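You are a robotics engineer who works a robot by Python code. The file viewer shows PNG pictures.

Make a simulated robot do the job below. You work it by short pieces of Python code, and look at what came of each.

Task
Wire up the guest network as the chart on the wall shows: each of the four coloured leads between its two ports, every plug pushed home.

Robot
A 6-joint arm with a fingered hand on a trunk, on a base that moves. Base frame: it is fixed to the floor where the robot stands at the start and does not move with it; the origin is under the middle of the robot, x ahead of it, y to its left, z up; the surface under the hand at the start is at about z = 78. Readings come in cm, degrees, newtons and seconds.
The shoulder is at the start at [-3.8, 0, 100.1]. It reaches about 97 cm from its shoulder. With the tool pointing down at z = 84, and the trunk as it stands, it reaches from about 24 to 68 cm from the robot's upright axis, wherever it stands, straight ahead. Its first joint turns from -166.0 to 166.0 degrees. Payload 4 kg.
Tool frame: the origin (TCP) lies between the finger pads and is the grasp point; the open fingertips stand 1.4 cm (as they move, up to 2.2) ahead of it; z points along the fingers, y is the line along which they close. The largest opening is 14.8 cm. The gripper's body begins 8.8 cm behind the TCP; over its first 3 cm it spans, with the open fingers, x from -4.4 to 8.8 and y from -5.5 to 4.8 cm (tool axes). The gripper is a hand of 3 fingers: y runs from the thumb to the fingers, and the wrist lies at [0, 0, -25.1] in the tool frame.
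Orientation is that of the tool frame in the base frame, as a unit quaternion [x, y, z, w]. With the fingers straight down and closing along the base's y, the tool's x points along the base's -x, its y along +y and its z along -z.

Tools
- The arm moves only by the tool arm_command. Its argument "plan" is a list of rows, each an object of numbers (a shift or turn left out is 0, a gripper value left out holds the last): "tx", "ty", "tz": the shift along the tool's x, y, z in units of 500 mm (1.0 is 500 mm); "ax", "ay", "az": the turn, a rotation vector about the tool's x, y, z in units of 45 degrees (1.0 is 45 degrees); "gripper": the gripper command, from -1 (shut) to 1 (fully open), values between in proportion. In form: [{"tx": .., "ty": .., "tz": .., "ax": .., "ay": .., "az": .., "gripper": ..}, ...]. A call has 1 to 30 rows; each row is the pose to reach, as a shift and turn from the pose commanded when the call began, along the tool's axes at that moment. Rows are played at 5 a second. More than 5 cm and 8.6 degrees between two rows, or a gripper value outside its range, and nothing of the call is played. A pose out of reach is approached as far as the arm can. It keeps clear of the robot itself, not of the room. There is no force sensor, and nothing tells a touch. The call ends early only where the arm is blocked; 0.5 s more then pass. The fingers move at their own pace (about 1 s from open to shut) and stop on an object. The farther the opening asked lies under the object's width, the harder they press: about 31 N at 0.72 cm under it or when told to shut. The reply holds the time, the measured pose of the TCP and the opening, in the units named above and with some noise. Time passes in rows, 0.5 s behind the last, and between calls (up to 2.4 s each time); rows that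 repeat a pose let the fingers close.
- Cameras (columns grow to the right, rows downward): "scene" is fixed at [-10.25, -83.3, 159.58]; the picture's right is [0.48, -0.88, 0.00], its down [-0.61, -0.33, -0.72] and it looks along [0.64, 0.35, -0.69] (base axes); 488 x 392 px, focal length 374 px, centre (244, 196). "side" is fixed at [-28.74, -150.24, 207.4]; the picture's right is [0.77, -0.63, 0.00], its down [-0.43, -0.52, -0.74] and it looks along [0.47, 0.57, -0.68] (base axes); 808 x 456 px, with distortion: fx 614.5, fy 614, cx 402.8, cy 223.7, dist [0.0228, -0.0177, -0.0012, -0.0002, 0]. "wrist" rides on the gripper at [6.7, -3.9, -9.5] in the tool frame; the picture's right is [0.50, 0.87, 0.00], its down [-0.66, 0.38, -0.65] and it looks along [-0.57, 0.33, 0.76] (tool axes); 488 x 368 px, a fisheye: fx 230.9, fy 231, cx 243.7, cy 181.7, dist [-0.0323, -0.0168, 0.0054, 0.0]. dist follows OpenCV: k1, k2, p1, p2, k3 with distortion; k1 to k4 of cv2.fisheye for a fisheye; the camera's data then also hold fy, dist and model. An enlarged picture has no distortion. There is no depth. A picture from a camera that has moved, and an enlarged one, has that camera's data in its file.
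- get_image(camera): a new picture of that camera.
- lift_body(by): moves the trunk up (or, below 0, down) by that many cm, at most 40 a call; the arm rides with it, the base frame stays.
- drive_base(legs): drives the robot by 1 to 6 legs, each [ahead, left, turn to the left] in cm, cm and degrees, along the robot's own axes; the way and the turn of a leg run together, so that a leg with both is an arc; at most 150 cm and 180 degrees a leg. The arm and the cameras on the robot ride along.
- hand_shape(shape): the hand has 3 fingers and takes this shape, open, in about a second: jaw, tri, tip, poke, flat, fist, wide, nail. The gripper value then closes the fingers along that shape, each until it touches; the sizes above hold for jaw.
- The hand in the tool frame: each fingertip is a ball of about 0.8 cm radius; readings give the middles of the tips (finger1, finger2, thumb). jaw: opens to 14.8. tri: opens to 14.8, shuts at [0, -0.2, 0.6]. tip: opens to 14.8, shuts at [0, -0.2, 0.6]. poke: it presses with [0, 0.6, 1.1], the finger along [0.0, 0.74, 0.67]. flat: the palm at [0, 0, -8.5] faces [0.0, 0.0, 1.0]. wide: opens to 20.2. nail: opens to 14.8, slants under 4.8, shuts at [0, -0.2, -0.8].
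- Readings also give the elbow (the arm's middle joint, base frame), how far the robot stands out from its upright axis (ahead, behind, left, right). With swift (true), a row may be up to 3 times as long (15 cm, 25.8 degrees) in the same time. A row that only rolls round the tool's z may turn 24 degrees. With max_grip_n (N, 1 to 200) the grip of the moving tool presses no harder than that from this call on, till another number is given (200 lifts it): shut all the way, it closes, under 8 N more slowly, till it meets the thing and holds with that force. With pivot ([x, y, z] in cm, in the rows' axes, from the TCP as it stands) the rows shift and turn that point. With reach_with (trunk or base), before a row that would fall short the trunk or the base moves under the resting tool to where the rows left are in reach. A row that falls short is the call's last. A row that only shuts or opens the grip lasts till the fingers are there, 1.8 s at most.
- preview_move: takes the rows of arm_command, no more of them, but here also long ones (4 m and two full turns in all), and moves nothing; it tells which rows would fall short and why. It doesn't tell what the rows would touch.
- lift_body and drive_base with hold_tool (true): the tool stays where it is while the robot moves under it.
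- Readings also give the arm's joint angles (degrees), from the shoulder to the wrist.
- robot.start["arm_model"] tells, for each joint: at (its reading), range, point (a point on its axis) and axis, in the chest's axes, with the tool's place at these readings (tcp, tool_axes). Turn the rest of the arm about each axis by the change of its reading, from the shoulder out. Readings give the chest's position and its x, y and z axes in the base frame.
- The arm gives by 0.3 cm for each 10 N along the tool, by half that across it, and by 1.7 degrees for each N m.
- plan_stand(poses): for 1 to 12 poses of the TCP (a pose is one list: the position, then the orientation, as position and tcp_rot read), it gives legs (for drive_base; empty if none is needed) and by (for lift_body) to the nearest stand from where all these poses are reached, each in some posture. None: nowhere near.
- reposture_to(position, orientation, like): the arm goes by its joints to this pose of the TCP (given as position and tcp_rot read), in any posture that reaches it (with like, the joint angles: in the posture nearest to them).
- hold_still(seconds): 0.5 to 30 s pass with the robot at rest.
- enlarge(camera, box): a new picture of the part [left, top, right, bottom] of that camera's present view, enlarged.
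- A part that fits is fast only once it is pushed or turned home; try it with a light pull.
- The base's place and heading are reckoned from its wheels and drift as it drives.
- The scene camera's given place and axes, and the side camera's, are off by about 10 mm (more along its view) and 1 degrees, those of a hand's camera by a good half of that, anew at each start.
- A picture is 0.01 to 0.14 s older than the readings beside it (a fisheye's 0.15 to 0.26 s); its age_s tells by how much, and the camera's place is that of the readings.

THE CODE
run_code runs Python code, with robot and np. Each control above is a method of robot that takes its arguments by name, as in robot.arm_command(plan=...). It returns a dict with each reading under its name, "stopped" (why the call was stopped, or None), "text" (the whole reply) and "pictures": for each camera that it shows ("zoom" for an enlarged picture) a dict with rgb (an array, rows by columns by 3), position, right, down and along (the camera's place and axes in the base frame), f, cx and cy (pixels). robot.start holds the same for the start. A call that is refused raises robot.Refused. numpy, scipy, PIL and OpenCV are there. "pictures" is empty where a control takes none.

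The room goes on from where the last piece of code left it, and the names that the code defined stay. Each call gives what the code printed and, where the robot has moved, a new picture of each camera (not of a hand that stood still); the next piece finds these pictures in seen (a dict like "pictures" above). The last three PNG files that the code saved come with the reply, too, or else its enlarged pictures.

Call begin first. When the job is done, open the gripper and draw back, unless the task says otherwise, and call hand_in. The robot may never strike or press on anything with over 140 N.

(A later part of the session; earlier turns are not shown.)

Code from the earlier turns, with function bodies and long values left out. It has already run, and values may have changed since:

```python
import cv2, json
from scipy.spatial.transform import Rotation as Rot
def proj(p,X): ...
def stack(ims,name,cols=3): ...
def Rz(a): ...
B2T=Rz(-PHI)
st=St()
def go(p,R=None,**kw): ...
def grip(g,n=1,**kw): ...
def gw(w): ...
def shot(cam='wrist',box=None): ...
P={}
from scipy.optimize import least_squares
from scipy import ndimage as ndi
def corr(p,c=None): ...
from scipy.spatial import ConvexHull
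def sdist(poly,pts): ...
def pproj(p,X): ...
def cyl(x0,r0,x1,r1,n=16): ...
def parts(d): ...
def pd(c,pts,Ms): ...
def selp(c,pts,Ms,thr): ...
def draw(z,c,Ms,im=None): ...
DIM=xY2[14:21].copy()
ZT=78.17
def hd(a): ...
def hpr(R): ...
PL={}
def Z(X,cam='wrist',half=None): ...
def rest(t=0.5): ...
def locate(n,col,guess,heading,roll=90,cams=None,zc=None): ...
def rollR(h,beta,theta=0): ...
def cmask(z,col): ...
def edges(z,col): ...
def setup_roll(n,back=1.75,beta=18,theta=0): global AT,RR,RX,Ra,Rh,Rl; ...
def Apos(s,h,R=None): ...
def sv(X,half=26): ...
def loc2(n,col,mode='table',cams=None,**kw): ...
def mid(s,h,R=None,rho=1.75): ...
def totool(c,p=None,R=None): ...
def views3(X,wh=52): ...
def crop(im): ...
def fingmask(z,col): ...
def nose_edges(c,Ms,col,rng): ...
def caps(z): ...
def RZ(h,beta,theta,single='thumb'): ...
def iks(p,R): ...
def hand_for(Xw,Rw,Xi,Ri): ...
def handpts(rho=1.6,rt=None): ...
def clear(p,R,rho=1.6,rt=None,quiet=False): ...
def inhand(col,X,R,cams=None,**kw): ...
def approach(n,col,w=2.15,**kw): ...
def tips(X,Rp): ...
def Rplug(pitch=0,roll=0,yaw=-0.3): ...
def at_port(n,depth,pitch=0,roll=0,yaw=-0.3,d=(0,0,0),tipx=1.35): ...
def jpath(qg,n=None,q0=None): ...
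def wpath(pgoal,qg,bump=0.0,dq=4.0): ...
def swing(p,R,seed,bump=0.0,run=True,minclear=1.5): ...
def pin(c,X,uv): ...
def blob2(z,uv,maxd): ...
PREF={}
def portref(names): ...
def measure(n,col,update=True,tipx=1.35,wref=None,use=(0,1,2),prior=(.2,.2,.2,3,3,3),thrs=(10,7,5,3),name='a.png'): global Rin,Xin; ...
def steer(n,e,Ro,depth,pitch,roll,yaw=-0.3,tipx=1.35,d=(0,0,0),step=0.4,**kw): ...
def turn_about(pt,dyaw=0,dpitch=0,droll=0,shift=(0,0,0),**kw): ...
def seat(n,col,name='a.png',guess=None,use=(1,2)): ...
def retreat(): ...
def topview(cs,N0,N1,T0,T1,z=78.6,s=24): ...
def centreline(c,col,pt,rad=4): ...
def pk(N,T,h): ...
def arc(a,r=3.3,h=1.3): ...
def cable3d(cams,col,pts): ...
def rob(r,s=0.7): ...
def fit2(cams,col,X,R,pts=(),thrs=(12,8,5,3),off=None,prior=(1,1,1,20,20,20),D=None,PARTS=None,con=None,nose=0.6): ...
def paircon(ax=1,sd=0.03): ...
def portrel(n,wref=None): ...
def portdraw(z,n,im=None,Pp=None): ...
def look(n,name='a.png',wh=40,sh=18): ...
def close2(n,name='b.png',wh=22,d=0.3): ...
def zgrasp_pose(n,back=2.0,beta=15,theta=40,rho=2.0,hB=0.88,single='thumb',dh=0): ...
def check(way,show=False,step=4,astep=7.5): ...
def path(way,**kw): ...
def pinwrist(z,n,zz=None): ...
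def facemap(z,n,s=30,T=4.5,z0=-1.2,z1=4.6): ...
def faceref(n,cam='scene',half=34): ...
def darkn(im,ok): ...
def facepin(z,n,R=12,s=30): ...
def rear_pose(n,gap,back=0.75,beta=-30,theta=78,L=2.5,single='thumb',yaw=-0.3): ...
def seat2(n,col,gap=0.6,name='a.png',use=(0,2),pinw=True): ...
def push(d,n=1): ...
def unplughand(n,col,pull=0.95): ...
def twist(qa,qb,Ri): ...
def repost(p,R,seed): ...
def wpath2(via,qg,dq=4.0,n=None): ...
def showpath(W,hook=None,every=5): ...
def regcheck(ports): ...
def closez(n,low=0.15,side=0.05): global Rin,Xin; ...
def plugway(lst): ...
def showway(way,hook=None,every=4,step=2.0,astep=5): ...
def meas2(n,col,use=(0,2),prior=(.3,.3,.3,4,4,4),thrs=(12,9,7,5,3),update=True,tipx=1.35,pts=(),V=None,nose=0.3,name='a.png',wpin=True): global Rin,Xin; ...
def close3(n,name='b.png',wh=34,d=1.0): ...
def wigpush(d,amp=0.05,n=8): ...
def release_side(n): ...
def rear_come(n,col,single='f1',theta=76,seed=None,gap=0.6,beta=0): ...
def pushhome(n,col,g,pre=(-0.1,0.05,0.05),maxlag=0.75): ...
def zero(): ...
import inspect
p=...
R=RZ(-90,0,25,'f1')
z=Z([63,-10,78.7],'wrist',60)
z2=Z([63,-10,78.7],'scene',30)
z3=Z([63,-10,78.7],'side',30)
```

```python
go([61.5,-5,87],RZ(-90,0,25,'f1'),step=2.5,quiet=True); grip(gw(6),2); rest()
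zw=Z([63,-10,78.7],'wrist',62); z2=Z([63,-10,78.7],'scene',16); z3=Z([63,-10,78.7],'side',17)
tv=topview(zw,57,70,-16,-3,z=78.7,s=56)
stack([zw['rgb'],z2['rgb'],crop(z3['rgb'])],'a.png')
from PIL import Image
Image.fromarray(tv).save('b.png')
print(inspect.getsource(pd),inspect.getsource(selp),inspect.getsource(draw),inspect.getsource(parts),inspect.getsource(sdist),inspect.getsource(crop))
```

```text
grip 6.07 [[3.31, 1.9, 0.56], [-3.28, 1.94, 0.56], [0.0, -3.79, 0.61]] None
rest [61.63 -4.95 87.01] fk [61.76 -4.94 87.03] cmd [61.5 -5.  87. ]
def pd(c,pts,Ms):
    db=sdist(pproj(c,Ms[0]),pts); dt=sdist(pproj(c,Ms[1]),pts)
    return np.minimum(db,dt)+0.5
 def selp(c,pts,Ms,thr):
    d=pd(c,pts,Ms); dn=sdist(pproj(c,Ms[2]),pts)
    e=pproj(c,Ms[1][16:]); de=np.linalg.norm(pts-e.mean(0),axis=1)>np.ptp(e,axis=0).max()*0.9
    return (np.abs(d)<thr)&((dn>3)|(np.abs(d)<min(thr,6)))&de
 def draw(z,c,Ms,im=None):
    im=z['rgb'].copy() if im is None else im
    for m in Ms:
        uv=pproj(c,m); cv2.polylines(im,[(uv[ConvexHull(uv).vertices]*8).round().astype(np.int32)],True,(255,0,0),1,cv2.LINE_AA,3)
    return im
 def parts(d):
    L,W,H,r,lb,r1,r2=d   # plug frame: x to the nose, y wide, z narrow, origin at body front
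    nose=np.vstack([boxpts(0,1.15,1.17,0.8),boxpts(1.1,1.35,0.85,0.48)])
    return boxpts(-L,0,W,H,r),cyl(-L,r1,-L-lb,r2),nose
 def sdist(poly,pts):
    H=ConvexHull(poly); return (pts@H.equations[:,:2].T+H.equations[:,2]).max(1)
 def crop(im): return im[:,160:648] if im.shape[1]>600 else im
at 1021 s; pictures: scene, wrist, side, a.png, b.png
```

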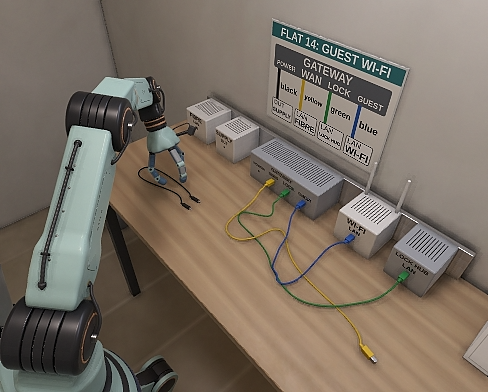

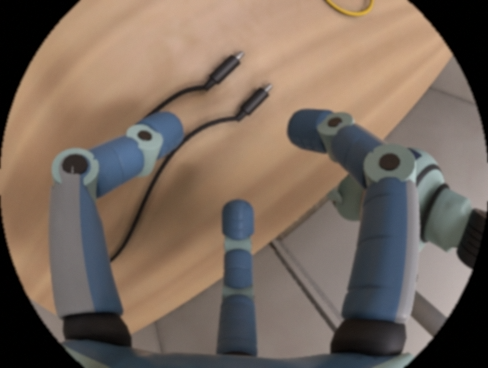

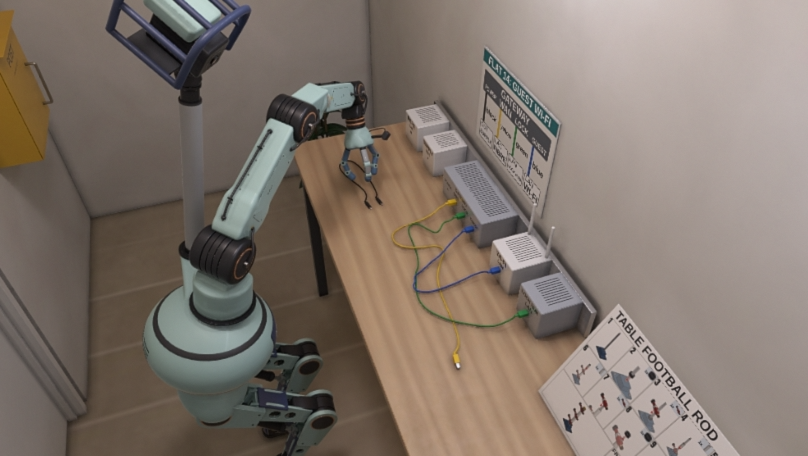

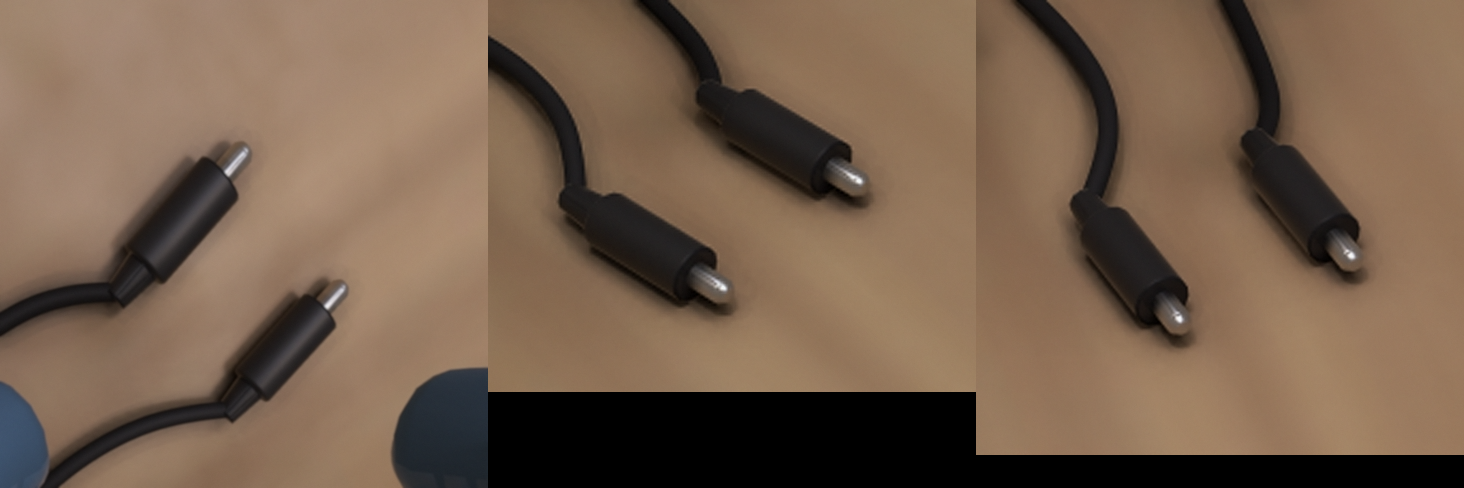

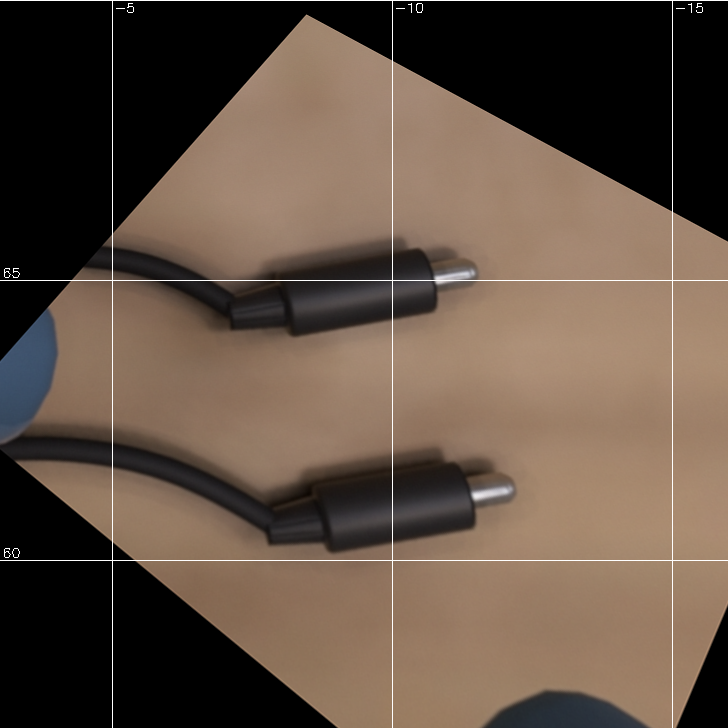

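```python
BD=np.array([2.5,0.55,1.0,0.39,0.27,0.95,0.275])
def bparts(d):
    L,r,lb,r1,r2,lp,rp=d
    pin_=np.vstack([cyl(0,rp,lp-rp,rp)]+[cyl(lp-rp+rp*np.sin(a),rp*np.cos(a),lp-rp+rp*np.sin(a+.35),rp*np.cos(a+.35)) for a in(0.45,1.15)])
    return [cyl(-L,r,0,r,24),cyl(-L,r1,-L-lb,r2),pin_]
def bfing(z):
    a=ndi.gaussian_filter(z['rgb'].astype(float),(1,1,0)); s_=a.sum(2)+10
    f=((a[...,2]-a[...,0])/s_>0.075)|((a[...,1]-a[...,0])/s_>0.035)
    return ndi.binary_dilation(ndi.binary_opening(f,iterations=2),iterations=4)
def bedges(c,Ms,rng,usep=(0,1,2)):
    if c.get('_a') is None: c['_a']=ndi.gaussian_filter(c['rgb'].astype(float),(0.8,0.8,0)); c['_fb']=bfing(c)
    a=c['_a']; F=c['_fb']; H,W=F.shape; UV=[pproj(c,m) for m in Ms]; out=[]
    for ip in range(3):
        o_=[]; poly=UV[ip][ConvexHull(UV[ip]).vertices]; ce=poly.mean(0); poly=np.vstack([poly,poly[:1]])
        cum=np.r_[0,np.cumsum(np.linalg.norm(np.diff(poly,axis=0),axis=1))]
        for s_ in (np.arange(0,cum[-1],3.) if ip in usep else []):
            i=np.searchsorted(cum,s_,'right')-1; t=(poly[i+1]-poly[i])/(cum[i+1]-cum[i]); x=poly[i]+t*(s_-cum[i]); n=np.array([t[1],-t[0]]); n*=np.sign(n@(x-ce))
            if any(sdist(UV[j],x[None])[0]<4 for j in range(3) if j!=ip): continue
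            if ip==1 and np.linalg.norm(x-UV[1][16:].mean(0))<np.ptp(UV[1][16:],axis=0).max()*0.9: continue
            if not(rng+3<x[0]<W-rng-3 and rng+3<x[1]<H-rng-3) or F[int(x[1]),int(x[0])]: continue
            k=np.arange(-rng,rng+.1,.5); pr=np.mean([np.stack([ndi.map_coordinates(a[...,ch],(x[1]+n[1]*k+t[1]*o,x[0]+n[0]*k+t[0]*o),order=1) for ch in range(3)],1) for o in(-1,0,1)],0)
            lum=pr.sum(1)+30; ch=(pr[:,0]-pr[:,2])/lum
            g=(np.gradient(np.log(lum))+3*np.gradient(ch)) if ip<2 else (np.abs(np.gradient(ch))*5+np.abs(np.gradient(np.log(lum)))*0.7)
            j=np.argmax(g*np.exp(-0.5*(k/rng/0.8)**2)); y=x+n*k[j]
            if g[j]>0.015 and 0<j<len(k)-1 and not F[int(y[1]),int(y[0])]: o_.append(y)
        out.append(np.array(o_).reshape(-1,2))
    return out
def fitb(cams,X,R,thrs=(12,8,5,3),off=None,prior=(1,1,1,15,15),con=None,dims=False,wts=(0.4,0.25,0.2),usep=(0,1,2),pts=()):
    n=len(cams); X=np.array(X,float); pr=np.array(prior,float); off=np.array([0.02 if c['cam']=='wrist' else 0.2 for c in cams] if off is None else off).repeat(3)
    for c in cams:
        if c.get('_a') is None: c['_a']=ndi.gaussian_filter(c['rgb'].astype(float),(0.8,0.8,0)); c['_fb']=bfing(c)
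    def pose(x): return X+x[:3],R@Rot.from_rotvec(np.radians([0,x[3],x[4]])).as_matrix()
    def MM(x): Xo,Ro=pose(x); return [m@Ro.T+Xo for m in (bparts(BD+x[5+3*n:]) if dims else BLK)]
    def cam(x,k): c=dict(cams[k]); c['position']=c['position']+x[5+3*k:8+3*k]; return c
    cf=(lambda x:con(*pose(x))) if con else (lambda x:[])
    def fp(x):
        Xo,Ro=pose(x); return np.array([pproj(cam(x,k),(Ro@np.array(m)+Xo)[None])[0]-uv for k,m,uv in pts]).ravel()
    x=np.zeros(5+3*n+(7 if dims else 0))
    if len(pts): x=least_squares(lambda x:np.r_[fp(x)/2,x[:5]/pr,x[5:5+3*n]/off,x[5+3*n:]/0.2,cf(x)],x).x
    for thr in thrs:
        M=MM(x); E=[bedges(cam(x,k),M,thr,usep) for k in range(n)]
        def f(x):
            M=MM(x); r=[sdist(pproj(cam(x,k),M[i]),E[k][i]) for k in range(n) for i in range(3)]; w=np.concatenate([np.full(len(q),wts[i%3]) for i,q in enumerate(r)])
            return np.r_[rob(np.concatenate(r)*0.7)*w,fp(x)/3,x[:5]/pr,x[5:5+3*n]/off,x[5+3*n:]/0.2,cf(x)]
        s=least_squares(f,x,max_nfev=15); x=s.x
    Xo,Ro=pose(x); M=MM(x); ims=[]
    for k in range(n):
        im=draw(cams[k],cam(x,k),M)
        for p in np.vstack(E[k]): im[int(round(p[1])),int(round(p[0]))]=(0,255,0)
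        ims.append(im)
    fitb.sd=np.sqrt(np.diag(np.linalg.inv(s.jac.T@s.jac)))[:5]; fitb.off=x[5:5+3*n].reshape(-1,3); fitb.cams=[cam(x,k) for k in range(n)]; fitb.d=BD+x[5+3*n:] if dims else BD
    return Xo,Ro,ims
BLK=bparts(BD)
tab=lambda X,R:np.array([(X[2]-(ZT+0.55))/0.05,R[2,0]/0.01])
IM=[]
for nm,X0 in (('k1',[65.0,-10.6,78.72]),('k2',[61.15,-11.3,78.72])):
    Xo,Ro,ims=fitb([zw,z2,z3],X0,Rz(-80),thrs=(14,10,6,4,3),dims=True,con=tab); print(nm,Xo,hpr(Ro),fitb.d,fitb.off.round(2).tolist()); PL[nm]=(Xo,Ro); IM.append(np.hstack([crop(i)[:392] for i in ims]))
Image.fromarray(np.vstack(IM)).save('a.png')
```

```text
k1 [ 65.   -10.59  78.7 ] [-80.09   0.15  -0.  ] [2.53 0.55 1.   0.37 0.26 0.85 0.12] [[0.0, -0.0, 0.0], [-0.03, 0.02, 0.0], [-0.15, 0.23, 0.21]]
k2 [ 61.21 -11.2   78.68] [-80.63  -0.     0.  ] [2.39 0.63 1.01 0.48 0.33 0.95 0.22] [[-0.0, -0.0, 0.0], [0.11, 0.07, 0.09], [-0.01, 0.24, 0.28]]
at 1021 s; pictures: a.png
```

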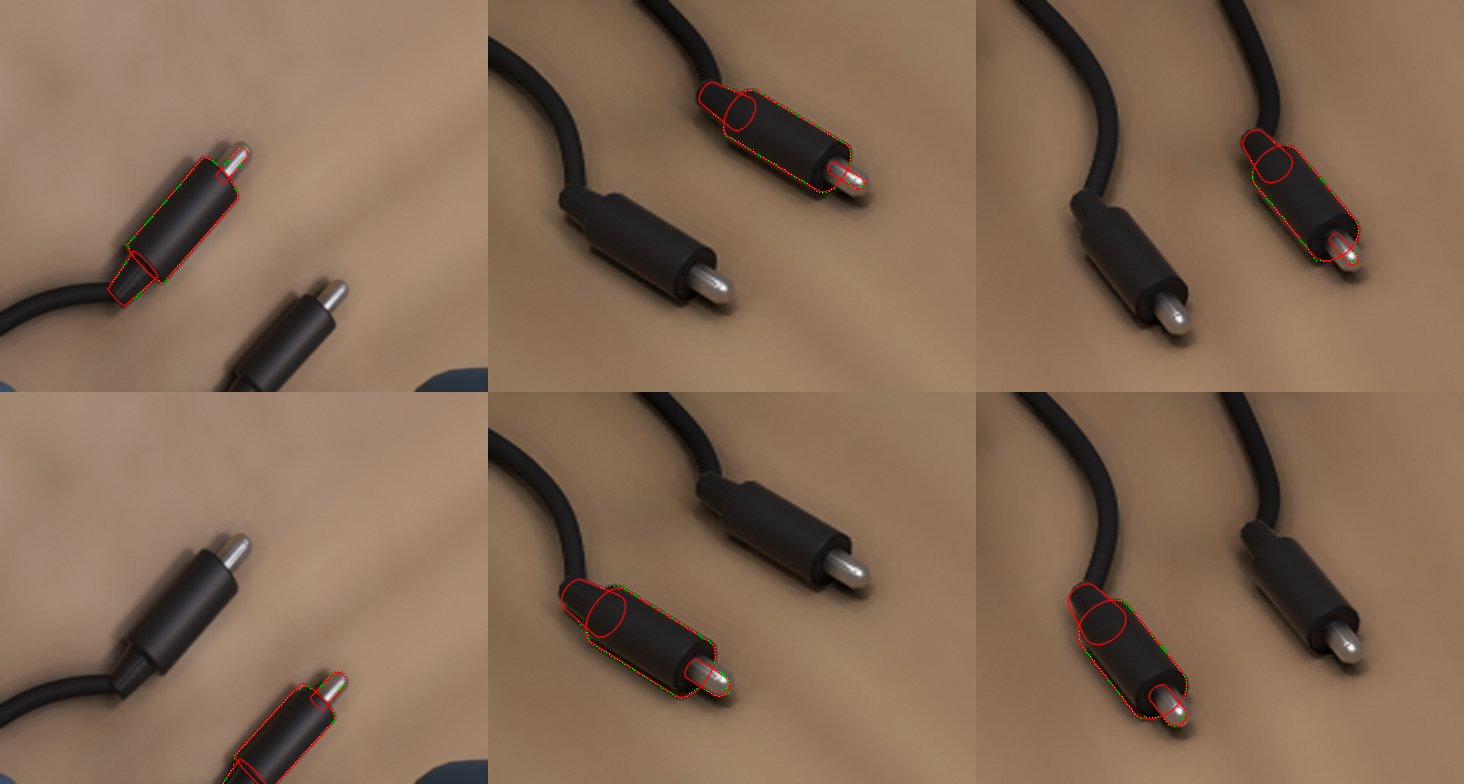

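```python
BD=np.array([2.5,0.55,1.0,0.375,0.26,0.95,0.275]); BLK=bparts(BD)
src=inspect.getsource(bedges).replace("(np.gradient(np.log(lum))+3*np.gradient(ch))","(BW[0]*np.gradient(np.log(lum))+BW[1]*np.gradient(ch))").replace("np.abs(np.gradient(np.log(lum)))*0.7","np.abs(np.gradient(np.log(lum)))*0.0")
exec(src); BW=[0.6,7]
def bloc(n,cams=None,thrs=(14,9,6,4,3)):
    X,R=PL[n]; cams=cams or [Z(X-R[:,0]*1.0,'wrist',48)]
    Xo,Ro,ims=fitb(cams,X,R,thrs=thrs,con=tab,usep=(0,1)); PL[n]=(Xo,Ro); print(n,Xo,hpr(Ro),'sd',fitb.sd); return [crop(i) for i in ims]
KW=dict(beta=0,theta=45,hB=1.0,back=2.0,single='f1')
p,R=zgrasp_pose('k1',**KW); print(p,iks(p,R),iks(p+[0,0,12],R)); clear(p,R,1.85)
grip(gw(2.8),2)
go(st.cp+[0,0,9],step=3,quiet=True)
repost(p+[0,1,13],R,[-46,45,0,61,146,-90,27])
go(p+[0,0,2.4]-R[:,2]*0.3,R,step=2,quiet=True); grip(gw(2.15),3); f=rest(); st.cp=(f+st.p)/2; st.cR=st.R.copy()
ims=bloc('k1'); stack(ims+[Z(PL['k1'][0]+[0,1.5,1],'scene',24)['rgb']],'a.png')
```

```text
[64.67 -8.71 80.1 ] [[-48, 56, 0, 60, -42, 91, -159], [-48, 56, 0, 60, 138, -91, 21]] [[-49, 47, 0, 57, -42, 100, -166], [-49, 47, 0, 57, 138, -100, 14]]
table: [('f2tip', np.float64(0.04)), ('thtip', np.float64(0.04)), ('thdip', np.float64(0.51)), ('f2dip', np.float64(0.51))] boxes: [('cam', np.float64(12.81)), ('thpip', np.float64(16.66)), ('thmid', np.float64(17.27))]
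grip 2.81 [[1.81, 1.05, 0.54], [-1.84, 1.1, 0.48], [0.01, -2.17, 0.53]] None
repost [64.66 -7.66 93.03] [-0.02  0.05 -0.07] [-49.9, 48.1, 0.0, 53.1, 137.9, -102.9, 13.4] None
grip 2.04 [[1.63, 0.97, 0.59], [-1.51, 0.85, 0.54], [-0.03, -1.95, 0.61]] None
rest [64.89 -8.44 82.88] fk [64.95 -8.35 82.89] cmd [64.64 -8.5  82.72]
Traceback (most recent call last):
  File "code194", line 13, in <module>
    ims=bloc('k1'); stack(ims+[Z(PL['k1'][0]+[0,1.5,1],'scene',24)['rgb']],'a.png')
  File "code194", line 5, in bloc
    X,R=PL[n]; cams=cams or [Z(X-R[:,0]*1.0,'wrist',48)]
                             ~^^^^^^^^^^^^^^^^^^^^^^^^^
  File "code29", line 16, in Z
    if cam=='wrist': return corr(zoom(X,half or 50,base=corr(shot())))
                                                             ~~~~^^
  File "code9", line 54, in shot
    p=tab(r['pictures'][cam if box is None else 'zoom']); p['cam']=cam; p['tp']=st.p.copy(); p['tR']=st.R.copy()
TypeError: <lambda>() missing 1 required positional argument: 'R'
at 1031 s; pictures: scene, wrist, side
```

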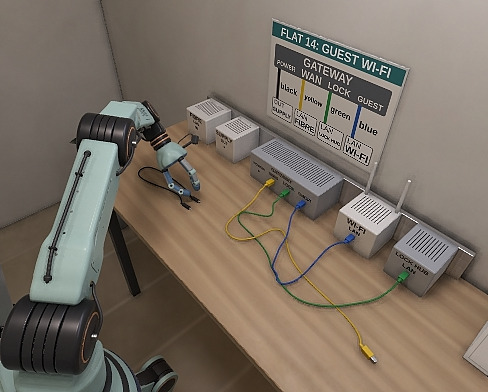

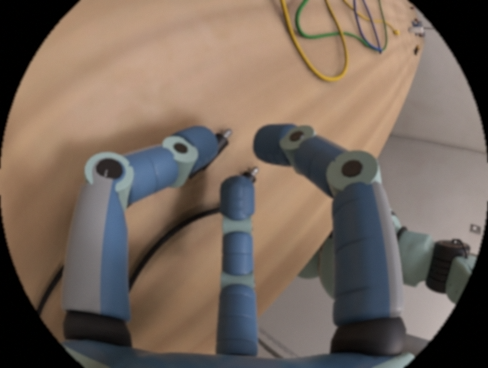

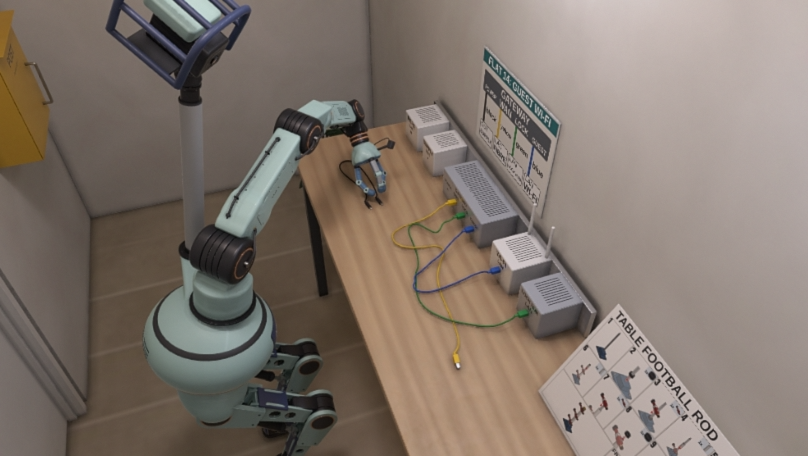

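```python
ontable=tab
def tab(p):
    q=dict(p)
    for k in('position','right','down','along'): q[k]=B2T@np.array(p[k],float)
    return q
def bloc(n,cams=None,thrs=(14,9,6,4,3),**kw):
    X,R=PL[n]; cams=cams or [Z(X-R[:,0]*1.0,'wrist',48)]
    Xo,Ro,ims=fitb(cams,X,R,thrs=thrs,con=ontable,usep=(0,1),**kw); PL[n]=(Xo,Ro); print(n,Xo,hpr(Ro),'sd',fitb.sd); return [crop(i) for i in ims]
K1=PL['k1']
p,R=zgrasp_pose('k1',**KW)
go(p+[0,0,0.9],R,step=0.5,quiet=True); rest()
X,Rp=PL['k1']; z=Z(X-Rp[:,0]*1.0,'wrist',48)
stack([draw(z,z,[m@Rp.T+X for m in BLK]),Z(X+[0,1.5,1],'scene',18)['rgb'],crop(Z(X+[0,1.5,1],'side',18)['rgb'])],'a.png')
print('tips',[(Rp.T@(st.p+st.R@f-X)).round(2).tolist() for f in st.r['fingertips']])
```

```text
rest [64.38 -8.88 80.93] fk [64.5  -8.72 80.82] cmd [64.67 -8.71 81.  ]
tips [[-0.04, -0.35, 3.15], [-2.04, -1.81, 1.21], [-2.07, 1.36, 1.09]]
at 1033 s; pictures: scene, wrist, side, a.png
```

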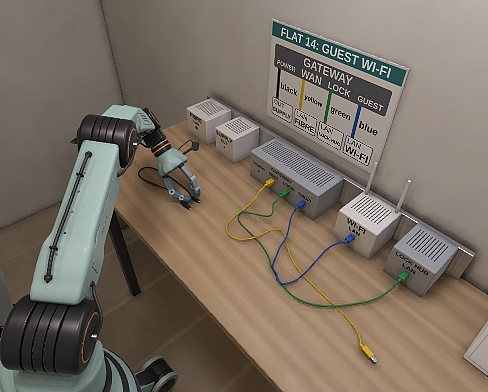

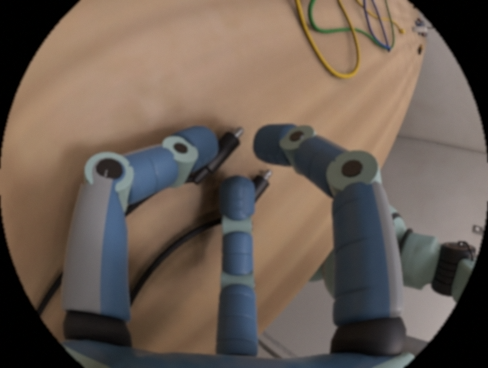

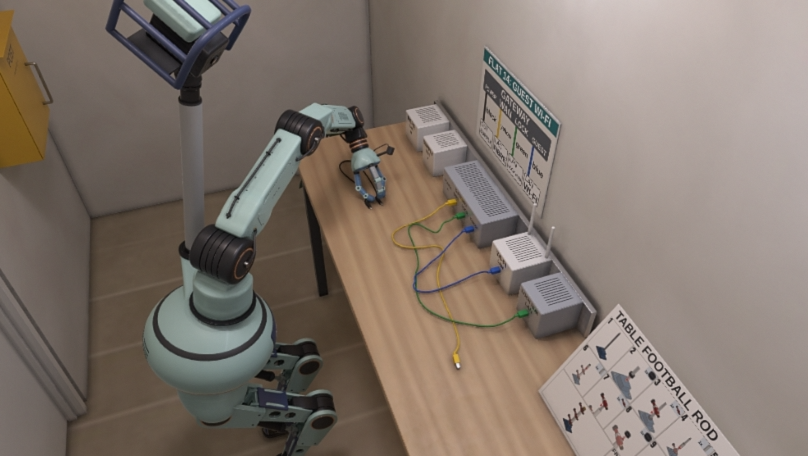

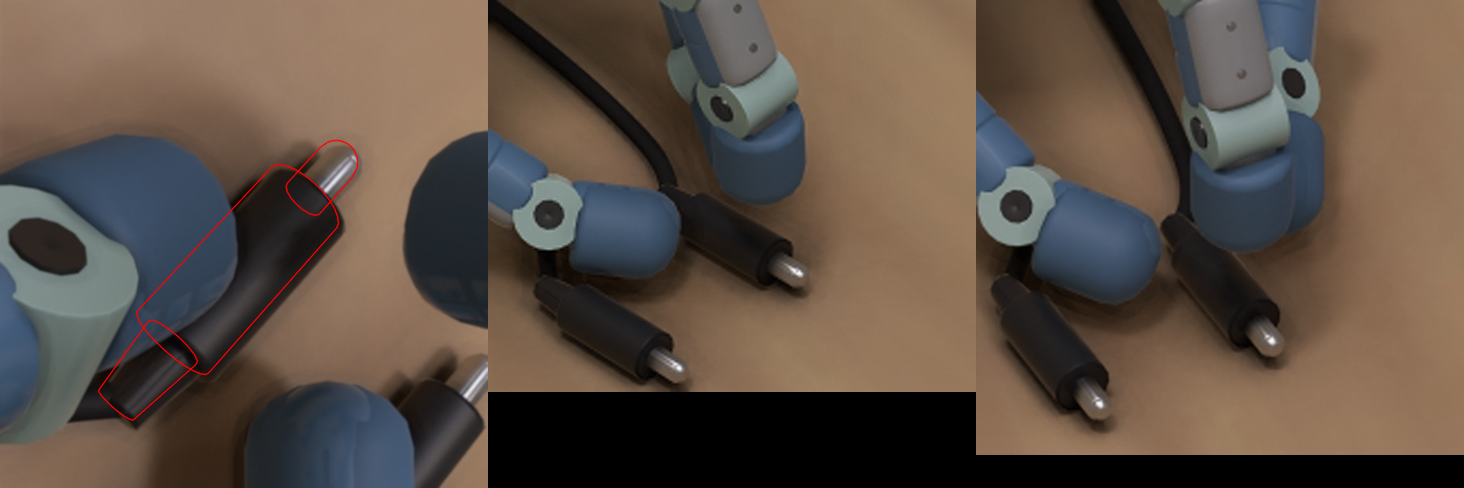

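```python
def bcenter(n,hz,back=2.0,step=0.3):
    X,Rp=PL[n]; h=hpr(Rp)[0]; T_=[st.p+st.R@f for f in st.r['fingertips']]; m=(T_[1]+T_[2])/2
    tgt=np.array([X[0],X[1],ZT+hz])-hd(h)*back; print('shift',tgt-m)
    go(st.cp+tgt-m,step=step,quiet=True); rest()
def btips(n):
    X,Rp=PL[n]; print('tips',[(Rp.T@(st.p+st.R@f-X)).round(2).tolist() for f in st.r['fingertips']])
ims=bloc('k1',[z]); btips('k1')
bcenter('k1',0.95)
ims+=bloc('k1'); btips('k1')
stack(ims+[Z(X+[0,1.5,0.5],'scene',18)['rgb']],'a.png')
```

```text
k1 [ 64.91 -10.61  78.72] [-80.17  -0.    -0.  ] sd [0.03 0.04 0.04 0.57 0.44]
tips [[-0.03, -0.26, 3.13], [-2.03, -1.72, 1.2], [-2.07, 1.45, 1.07]]
shift [ 0.14 -0.03 -0.74]
rest [64.45 -8.78 80.16] fk [64.61 -8.8  80.15] cmd [64.82 -8.73 80.27]
k1 [ 65.01 -10.66  78.72] [-79.19   0.02  -0.  ] sd [0.03 0.03 0.04 0.57 0.44]
tips [[-0.2, -0.26, 2.37], [-2.23, -1.68, 0.43], [-2.2, 1.48, 0.31]]
at 1035 s; pictures: scene, wrist, side, a.png
```

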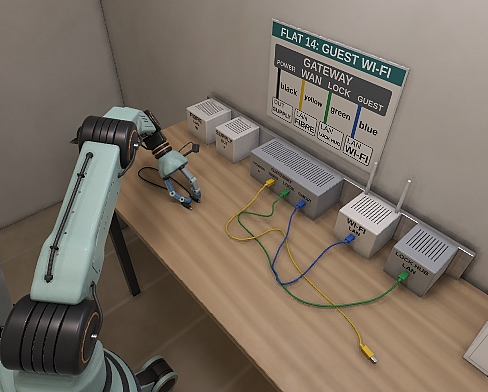

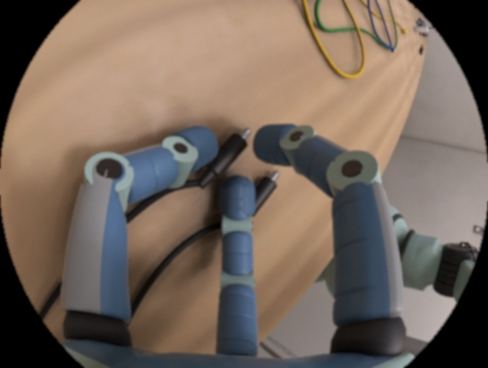

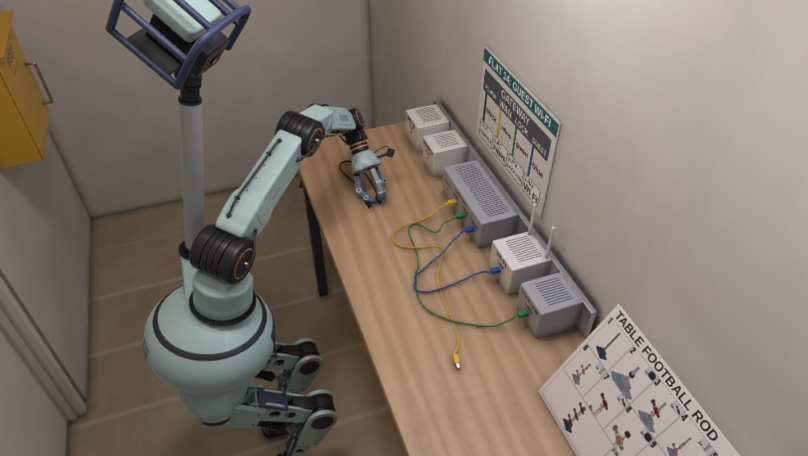

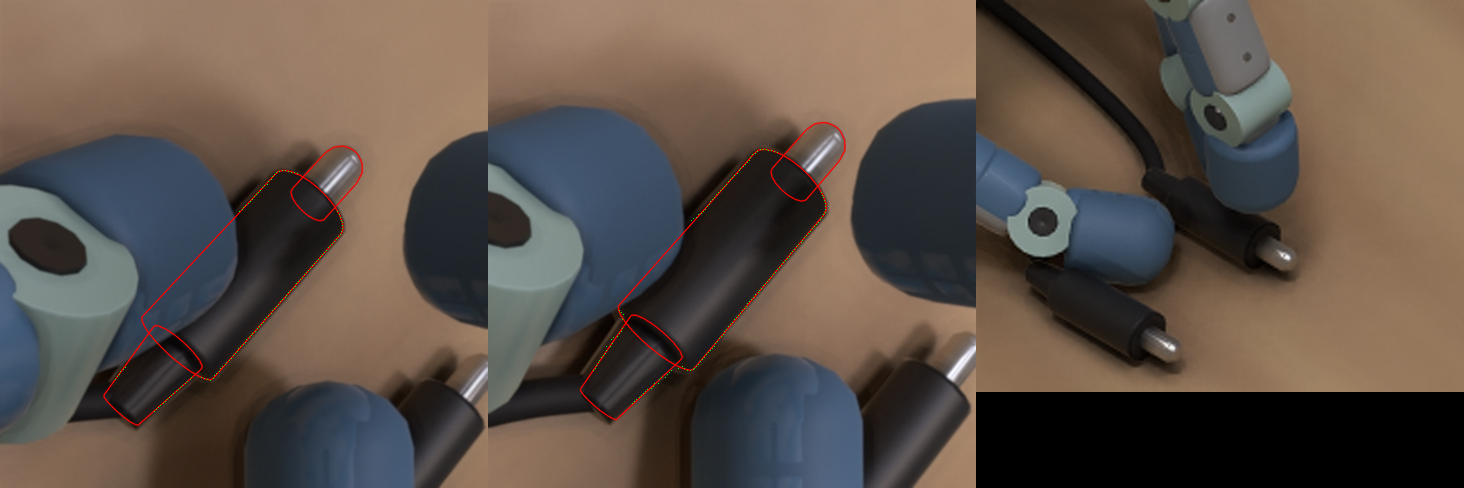

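```python
go(st.cp+hd(-79)*0.22+hd(11)*0.1+[0,0,-0.05],step=0.15,quiet=True); btips('k1')
grip(gw(1.8),3,max_grip_n=4)
go(st.cp+[0,0,-0.17],step=0.1,quiet=True); btips('k1'); print(st.cp-st.p)
grip(gw(1.45),3); btips('k1'); go(st.cp+[0,0,-0.05],step=0.1,quiet=True)
grip(gw(1.0),3); btips('k1'); print(st.cp-st.p)
ims=bloc('k1'); btips('k1'); X,Rp=PL['k1']
stack(ims+[Z(X+[0,1.5,0.5],'scene',16)['rgb'],crop(Z(X+[0,1.5,0.5],'side',16)['rgb'])],'a.png')
```

```text
tips [[0.04, -0.07, 2.2], [-1.99, -1.49, 0.27], [-1.97, 1.68, 0.15]]
grip 1.79 [[1.32, 0.8, 0.68], [-1.39, 0.91, 0.59], [-0.04, -1.74, 0.56]] None
tips [[0.01, -0.12, 2.04], [-1.72, -1.5, 0.21], [-1.73, 1.37, 0.19]]
[0.28 0.13 0.14]
grip 1.66 [[0.92, 0.46, 0.31], [-1.17, 0.63, 0.42], [0.01, -1.5, 0.47]] None
tips [[-0.62, 0.02, 1.62], [-1.79, -1.15, 0.32], [-1.74, 1.29, 0.26]]
grip 1.61 [[0.75, 0.47, 0.29], [-0.99, 0.68, 0.38], [-0.03, -1.41, 0.52]] None
tips [[-0.89, -0.03, 1.51], [-1.83, -1.06, 0.45], [-1.84, 1.23, 0.21]]
[0.25 0.04 0.19]
k1 [ 65.04 -10.52  78.73] [-77.1    0.02   0.  ] sd [0.03 0.04 0.05 0.57 0.52]
tips [[-0.75, -0.06, 1.5], [-1.74, -1.06, 0.44], [-1.66, 1.23, 0.21]]
at 1039 s; pictures: scene, wrist, side, a.png
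```

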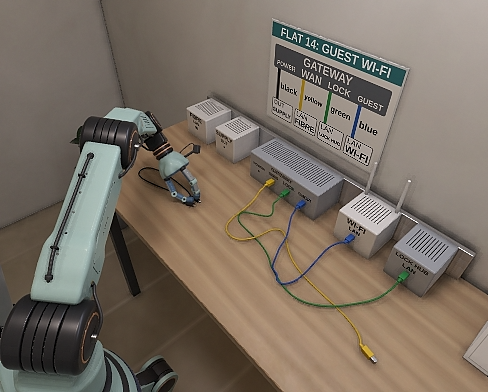

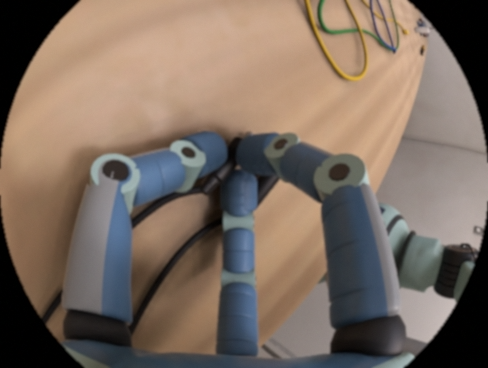

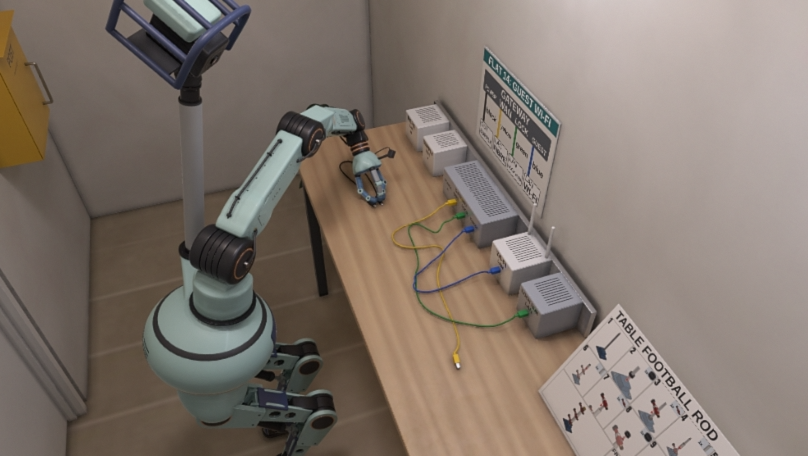

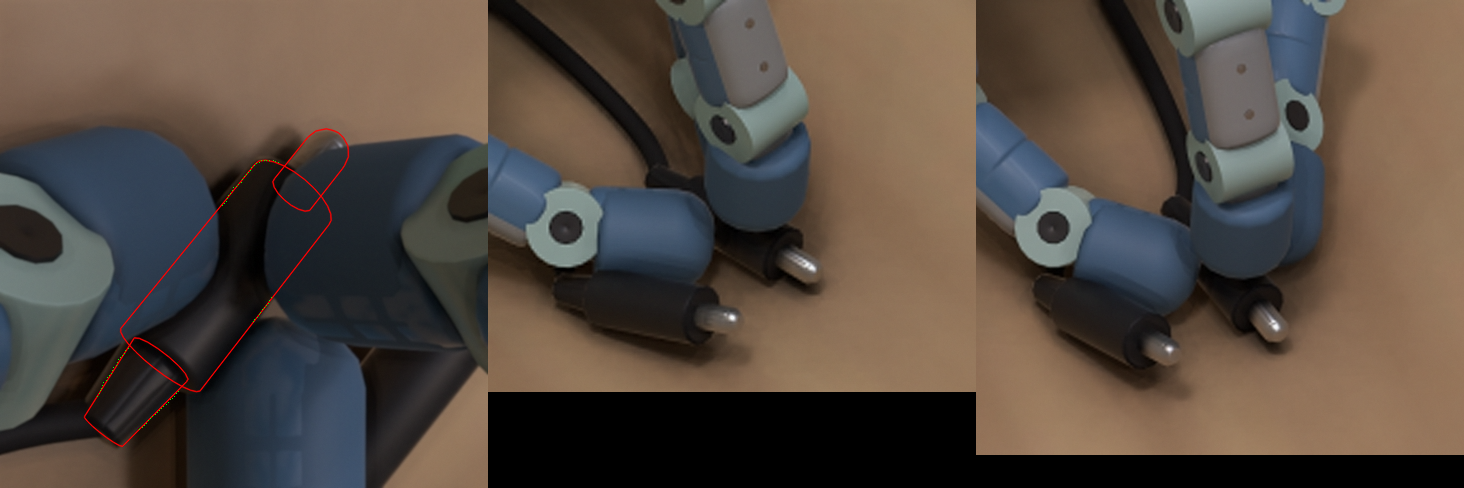

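```python
Xin,Rin=st.R.T@(X-st.p),st.R.T@Rp
def binhand(cams=None,prior=(.4,.4,.4,10,10),thrs=(16,12,9,6,4,3),name='a.png',off=[.02,.2,.2],pts=(),update=True):
    global Xin,Rin
    V=cams or [totool(z) for z in views3(st.p+st.R@(Xin-Rin[:,0]*0.8),48)]
    Xo,Ro,ims=fitb(V,Xin,Rin,thrs=thrs,prior=prior,off=off[:len(V)],usep=(0,1,2),wts=(0.4,0.25,0.12),pts=pts); binhand.V=V
    if update: Xin,Rin=Xo,Ro
    print('in hand',Xo,'world',st.p+st.R@Xo,hpr(st.R@Ro),'sd',fitb.sd,'off',fitb.off.round(2).tolist()); print(' tips',[(Ro.T@(np.array(f)-Xo)).round(2).tolist() for f in st.r['fingertips']])
    stack([crop(i) for i in ims],name)
go(st.cp+[0,0,1.2],step=0.25,quiet=True); go(st.cp+[0,0,2],step=0.5,quiet=True); print(st.r['fingertips'],st.r['grip_width'])
binhand()
```

```text
[[0.75, 0.47, 0.29], [-0.99, 0.68, 0.38], [-0.03, -1.41, 0.52]] 1.64
in hand [0.4  0.09 2.08] world [ 65.07 -10.71  81.76] [-77.29   2.    -0.04] sd [0.05 0.03 0.07 1.27 0.76] off [[0.0, -0.0, 0.0], [-0.05, 0.04, 0.11], [-0.06, 0.06, -0.21]]
 tips [[-0.98, -0.12, 1.59], [-1.92, -1.11, 0.5], [-1.85, 1.18, 0.26]]
at 1042 s; pictures: scene, wrist, side, a.png
```

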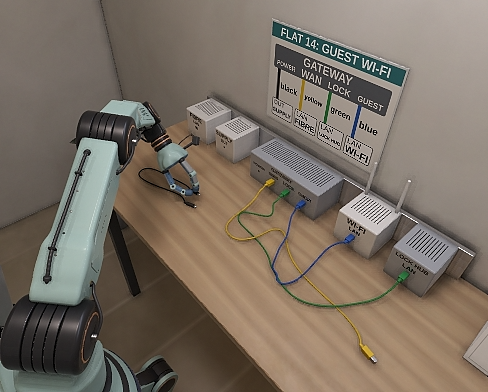

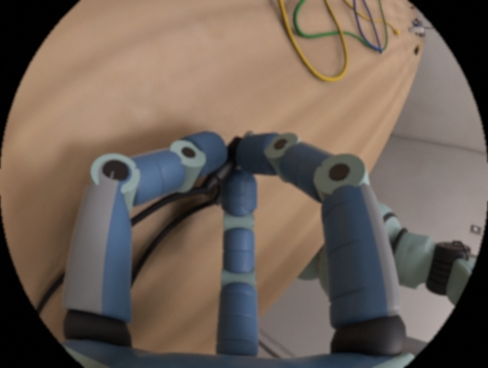

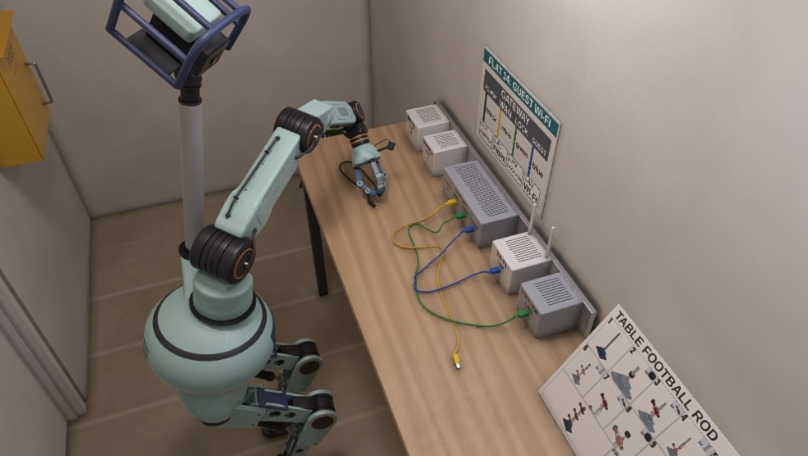

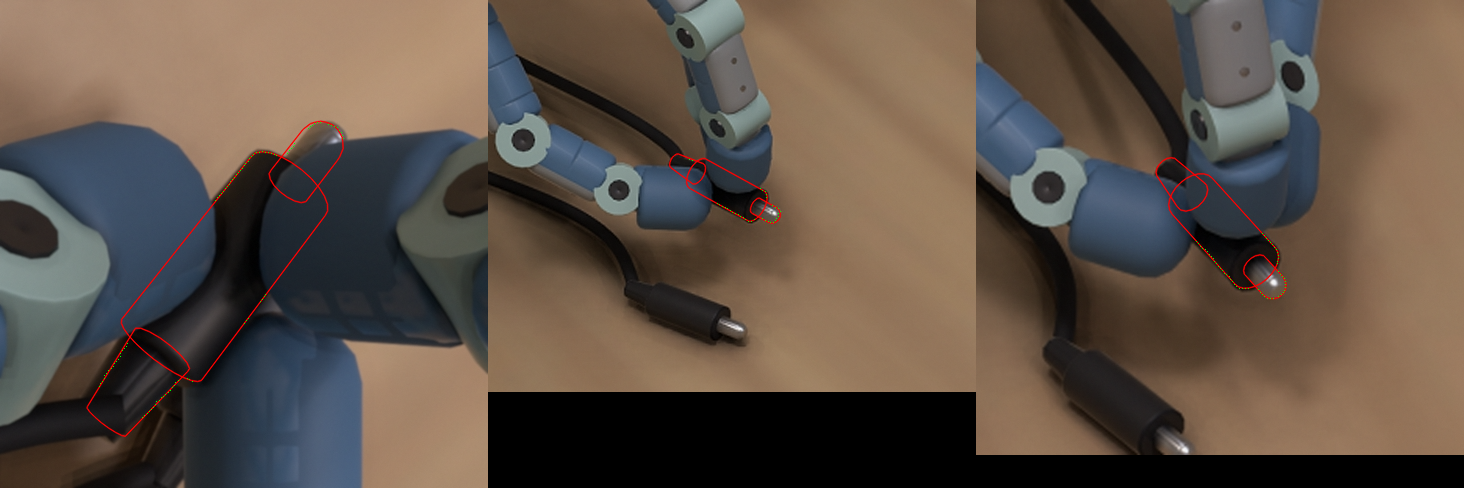

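```python
Rw=st.R@Rin; print(hpr(Rw))
way=plugway([([67,-8,84.5],-60,1,0),([73,-2,85],-25,0,0)])+[at_port('SUPPLY',-6,0,0,0,d=(0,0,0.8),tipx=0.95),at_port('SUPPLY',-2.5,0,0,0,tipx=0.95)]
showway(way)
clear(*at_port('SUPPLY',0.95,0,0,0,tipx=0.95),rho=1.3)
```

```text
[-77.29   2.    -0.04]
[65. -8. 84.] j [-49.  52.  62. 136. -91.  17.] e 0.0 hpr [-73.   2.  -0.] clear [ 3.8 13.6] 
[67. -6. 86.] j [-52.  47.  68. 128. -83.  10.] e 0.0 hpr [-56.   1.   0.] clear [ 5.7 14.9] 
[69. -3. 86.] j [-52.  45.  74. 120. -72.   2.] e 0.0 hpr [-38.   0.   0.] clear [ 6.  14.4] 
[73. -1. 86.] j [-51.  42.  79. 111. -58.  -5.] e 0.0 hpr [-20.   0.   0.] clear [ 5.9 11. ] 
[77.  1. 85.] j [-46.  41.  81. 102. -40. -15.] e 0.0 hpr [-0.  0.  0.] clear [4.7 6.3] 
[81.  1. 84.] j [-43.  45.  74. 105. -39. -21.] e 0.0 hpr [0. 0. 0.] clear [3.9 2.8] 
rows 19 max jump 4.715359427632151
table: [('f2tip', np.float64(4.04)), ('thtip', np.float64(4.05)), ('f2dip', np.float64(4.45)), ('thdip', np.float64(4.48))] boxes: [('f1tip', np.float64(-0.43)), ('f1dip', np.float64(-0.41)), ('f1mid', np.float64(0.16))]
at 1042 s; pictures: none, as the robot has not moved
```

```python
path(way,step=1.5,astep=4); rest(); print(st.r['fingertips'],st.r['grip_width'])
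def bviews(n,ctr,use=(0,1,2),hs=(64,20,20),wpin=True):
    V=[]
    for k in use:
        z=Z(ctr,['wrist','scene','side'][k],hs[k])
        if k==0:
            o=facepin(z,n,R=18) if wpin else None
            z['sd']=0.12 if o is None else 0.03
            if o is not None: z['position']=z['position']+o; bviews.wo=o
        else: z['position']=z['position']+PREF[n,z['cam']]; z['sd']=0.02
        V.append(z)
    return V
def rport(z,n,im):
    a=np.linspace(0,2*np.pi,24,endpoint=False); q=proj(z,P[n]+np.stack([0*a,np.cos(a),np.sin(a)],1)*0.325); cv2.polylines(im,[(q*8).round().astype(np.int32)],True,(0,255,0),1,cv2.LINE_AA,3); return im
def bmeas(n,use=(0,1,2),prior=(.3,.3,.3,5,5),thrs=(12,9,7,5,3),V=None,update=True,name='a.png',pts=(),wts=(0.4,0.25,0.15),wpin=True):
    global Xin,Rin
    Xw,Rw=st.p+st.R@Xin,st.R@Rin; tip=Xw+Rw[:,0]*0.95
    V=V or bviews(n,(tip+P[n])/2-Rw[:,0]*1.2,use,wpin=wpin); bmeas.V=V
    Xo,Ro,ims=fitb(V,Xw,Rw,thrs=thrs,off=[z['sd'] for z in V],prior=prior,wts=wts,pts=pts); e=Xo+Ro[:,0]*0.95-P[n]
    print('tip-port',e,'hpr',hpr(Ro),'sd',fitb.sd,'moved',e+P[n]-tip,'off',np.abs(fitb.off).max(1))
    if update: Xin,Rin=st.R.T@(Xo-st.p),st.R.T@Ro
    ims=[crop(rport(c,n,i)) for c,i in zip(fitb.cams,ims)]
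    stack([cv2.resize(i,None,fx=1.5,fy=1.5,interpolation=cv2.INTER_CUBIC) for i in ims] if len(ims)<3 else ims,name)
    return e,Ro
BW=[1,3]
e,Ro=bmeas('SUPPLY',update=False)
```

```text
at [80.38  1.45 83.87] err [-0.22  0.05 -0.05] [-0.11  0.22  0.21] w 1.64 j [-43.5, 45.4, 0.0, 74.2, 105.3, -38.4, -20.7]
rest [80.33  1.45 83.88] fk [80.39  1.48 83.81] cmd [80.59  1.4  83.92]
[[0.75, 0.47, 0.29], [-0.99, 0.68, 0.38], [-0.03, -1.41, 0.52]] 1.64
facepin 0.91 [0.19 0.21 0.05]
tip-port [-2.52  0.08 -0.06] hpr [-0.15 -3.93 -0.05] sd [0.04 0.03 0.03 1.   0.69] moved [ 0.24  0.02 -0.02] off [0.01 0.   0.  ]
at 1048 s; pictures: scene, wrist, side, a.png
```

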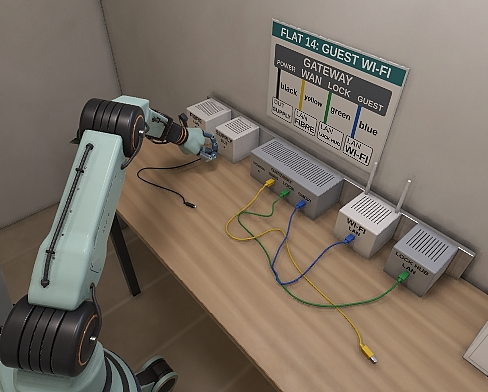

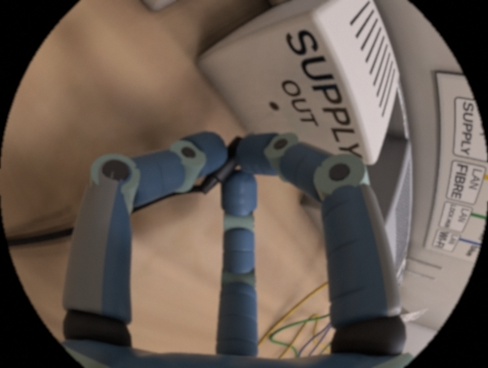

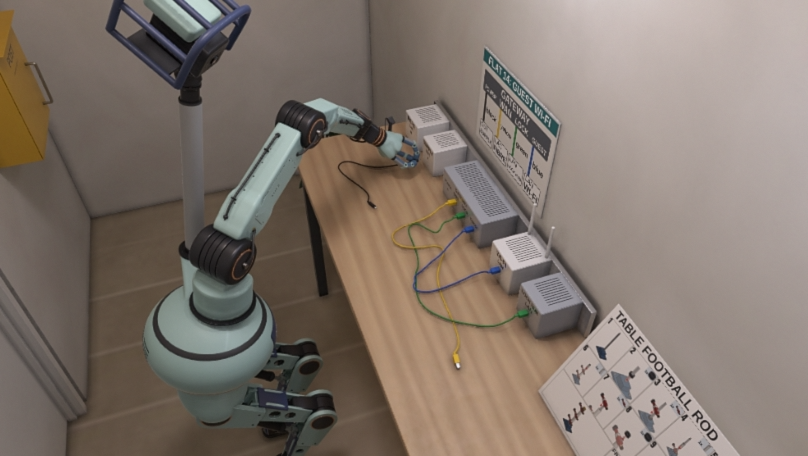

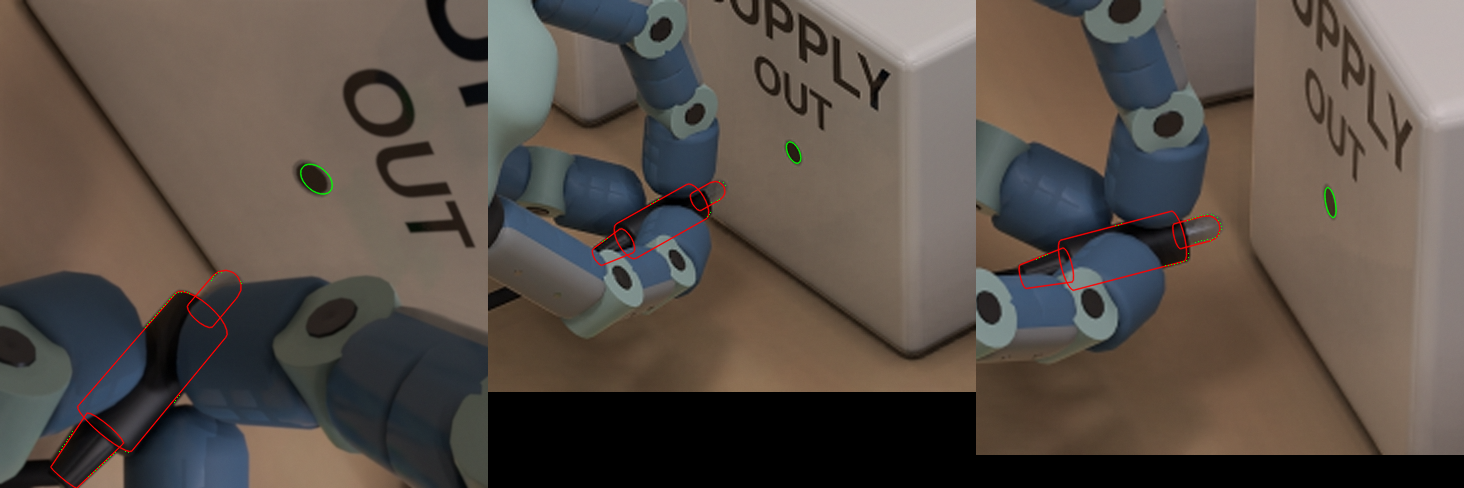

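```python
z=bmeas.V[0]; o2=pinwrist(z,'SUPPLY'); print(o2)
FX={'SUPPLY':o2 if o2 is not None else np.zeros(3)}
src=inspect.getsource(bviews).replace("z['position']=z['position']+o;","o=o+FX.get(n,0); z['position']=z['position']+o;"); exec(src)
z['position']=z['position']+FX['SUPPLY']
e,Ro=bmeas('SUPPLY',V=bmeas.V)
steer('SUPPLY',e,Ro,-0.8,0,0,yaw=0,tipx=0.95,step=0.3); rest()
e,Ro=bmeas('SUPPLY'); print(st.r['fingertips'])
```

```text
wrist area ratio 1.18 pin [ 0.04 -0.05  0.06]
[ 0.04 -0.05  0.06]
tip-port [-2.5   0.03 -0.01] hpr [-0.14 -3.93 -0.05] sd [0.03 0.03 0.03 1.02 0.69] moved [ 0.26 -0.03  0.03] off [0. 0. 0.]
at [82.07  1.32 83.82] err [-0.31 -0.04 -0.31] [-0.09 -0.05  0.05] w 1.64 j [-41.8, 47.4, 0.0, 67.2, 117.1, -38.7, -33.7]
rest [82.03  1.32 83.8 ] fk [82.17  1.36 83.82] cmd [82.38  1.36 84.13]
facepin 0.80 [0.32 0.27 0.07]
tip-port [-0.82  0.01 -0.13] hpr [-0.14 -1.07 -0.04] sd [0.03 0.03 0.03 1.14 0.76] moved [0.06 0.12 0.15] off [0.01 0.   0.  ]
[[0.75, 0.47, 0.29], [-0.99, 0.68, 0.38], [-0.03, -1.41, 0.52]]
at 1050 s; pictures: scene, wrist, side, a.png
```

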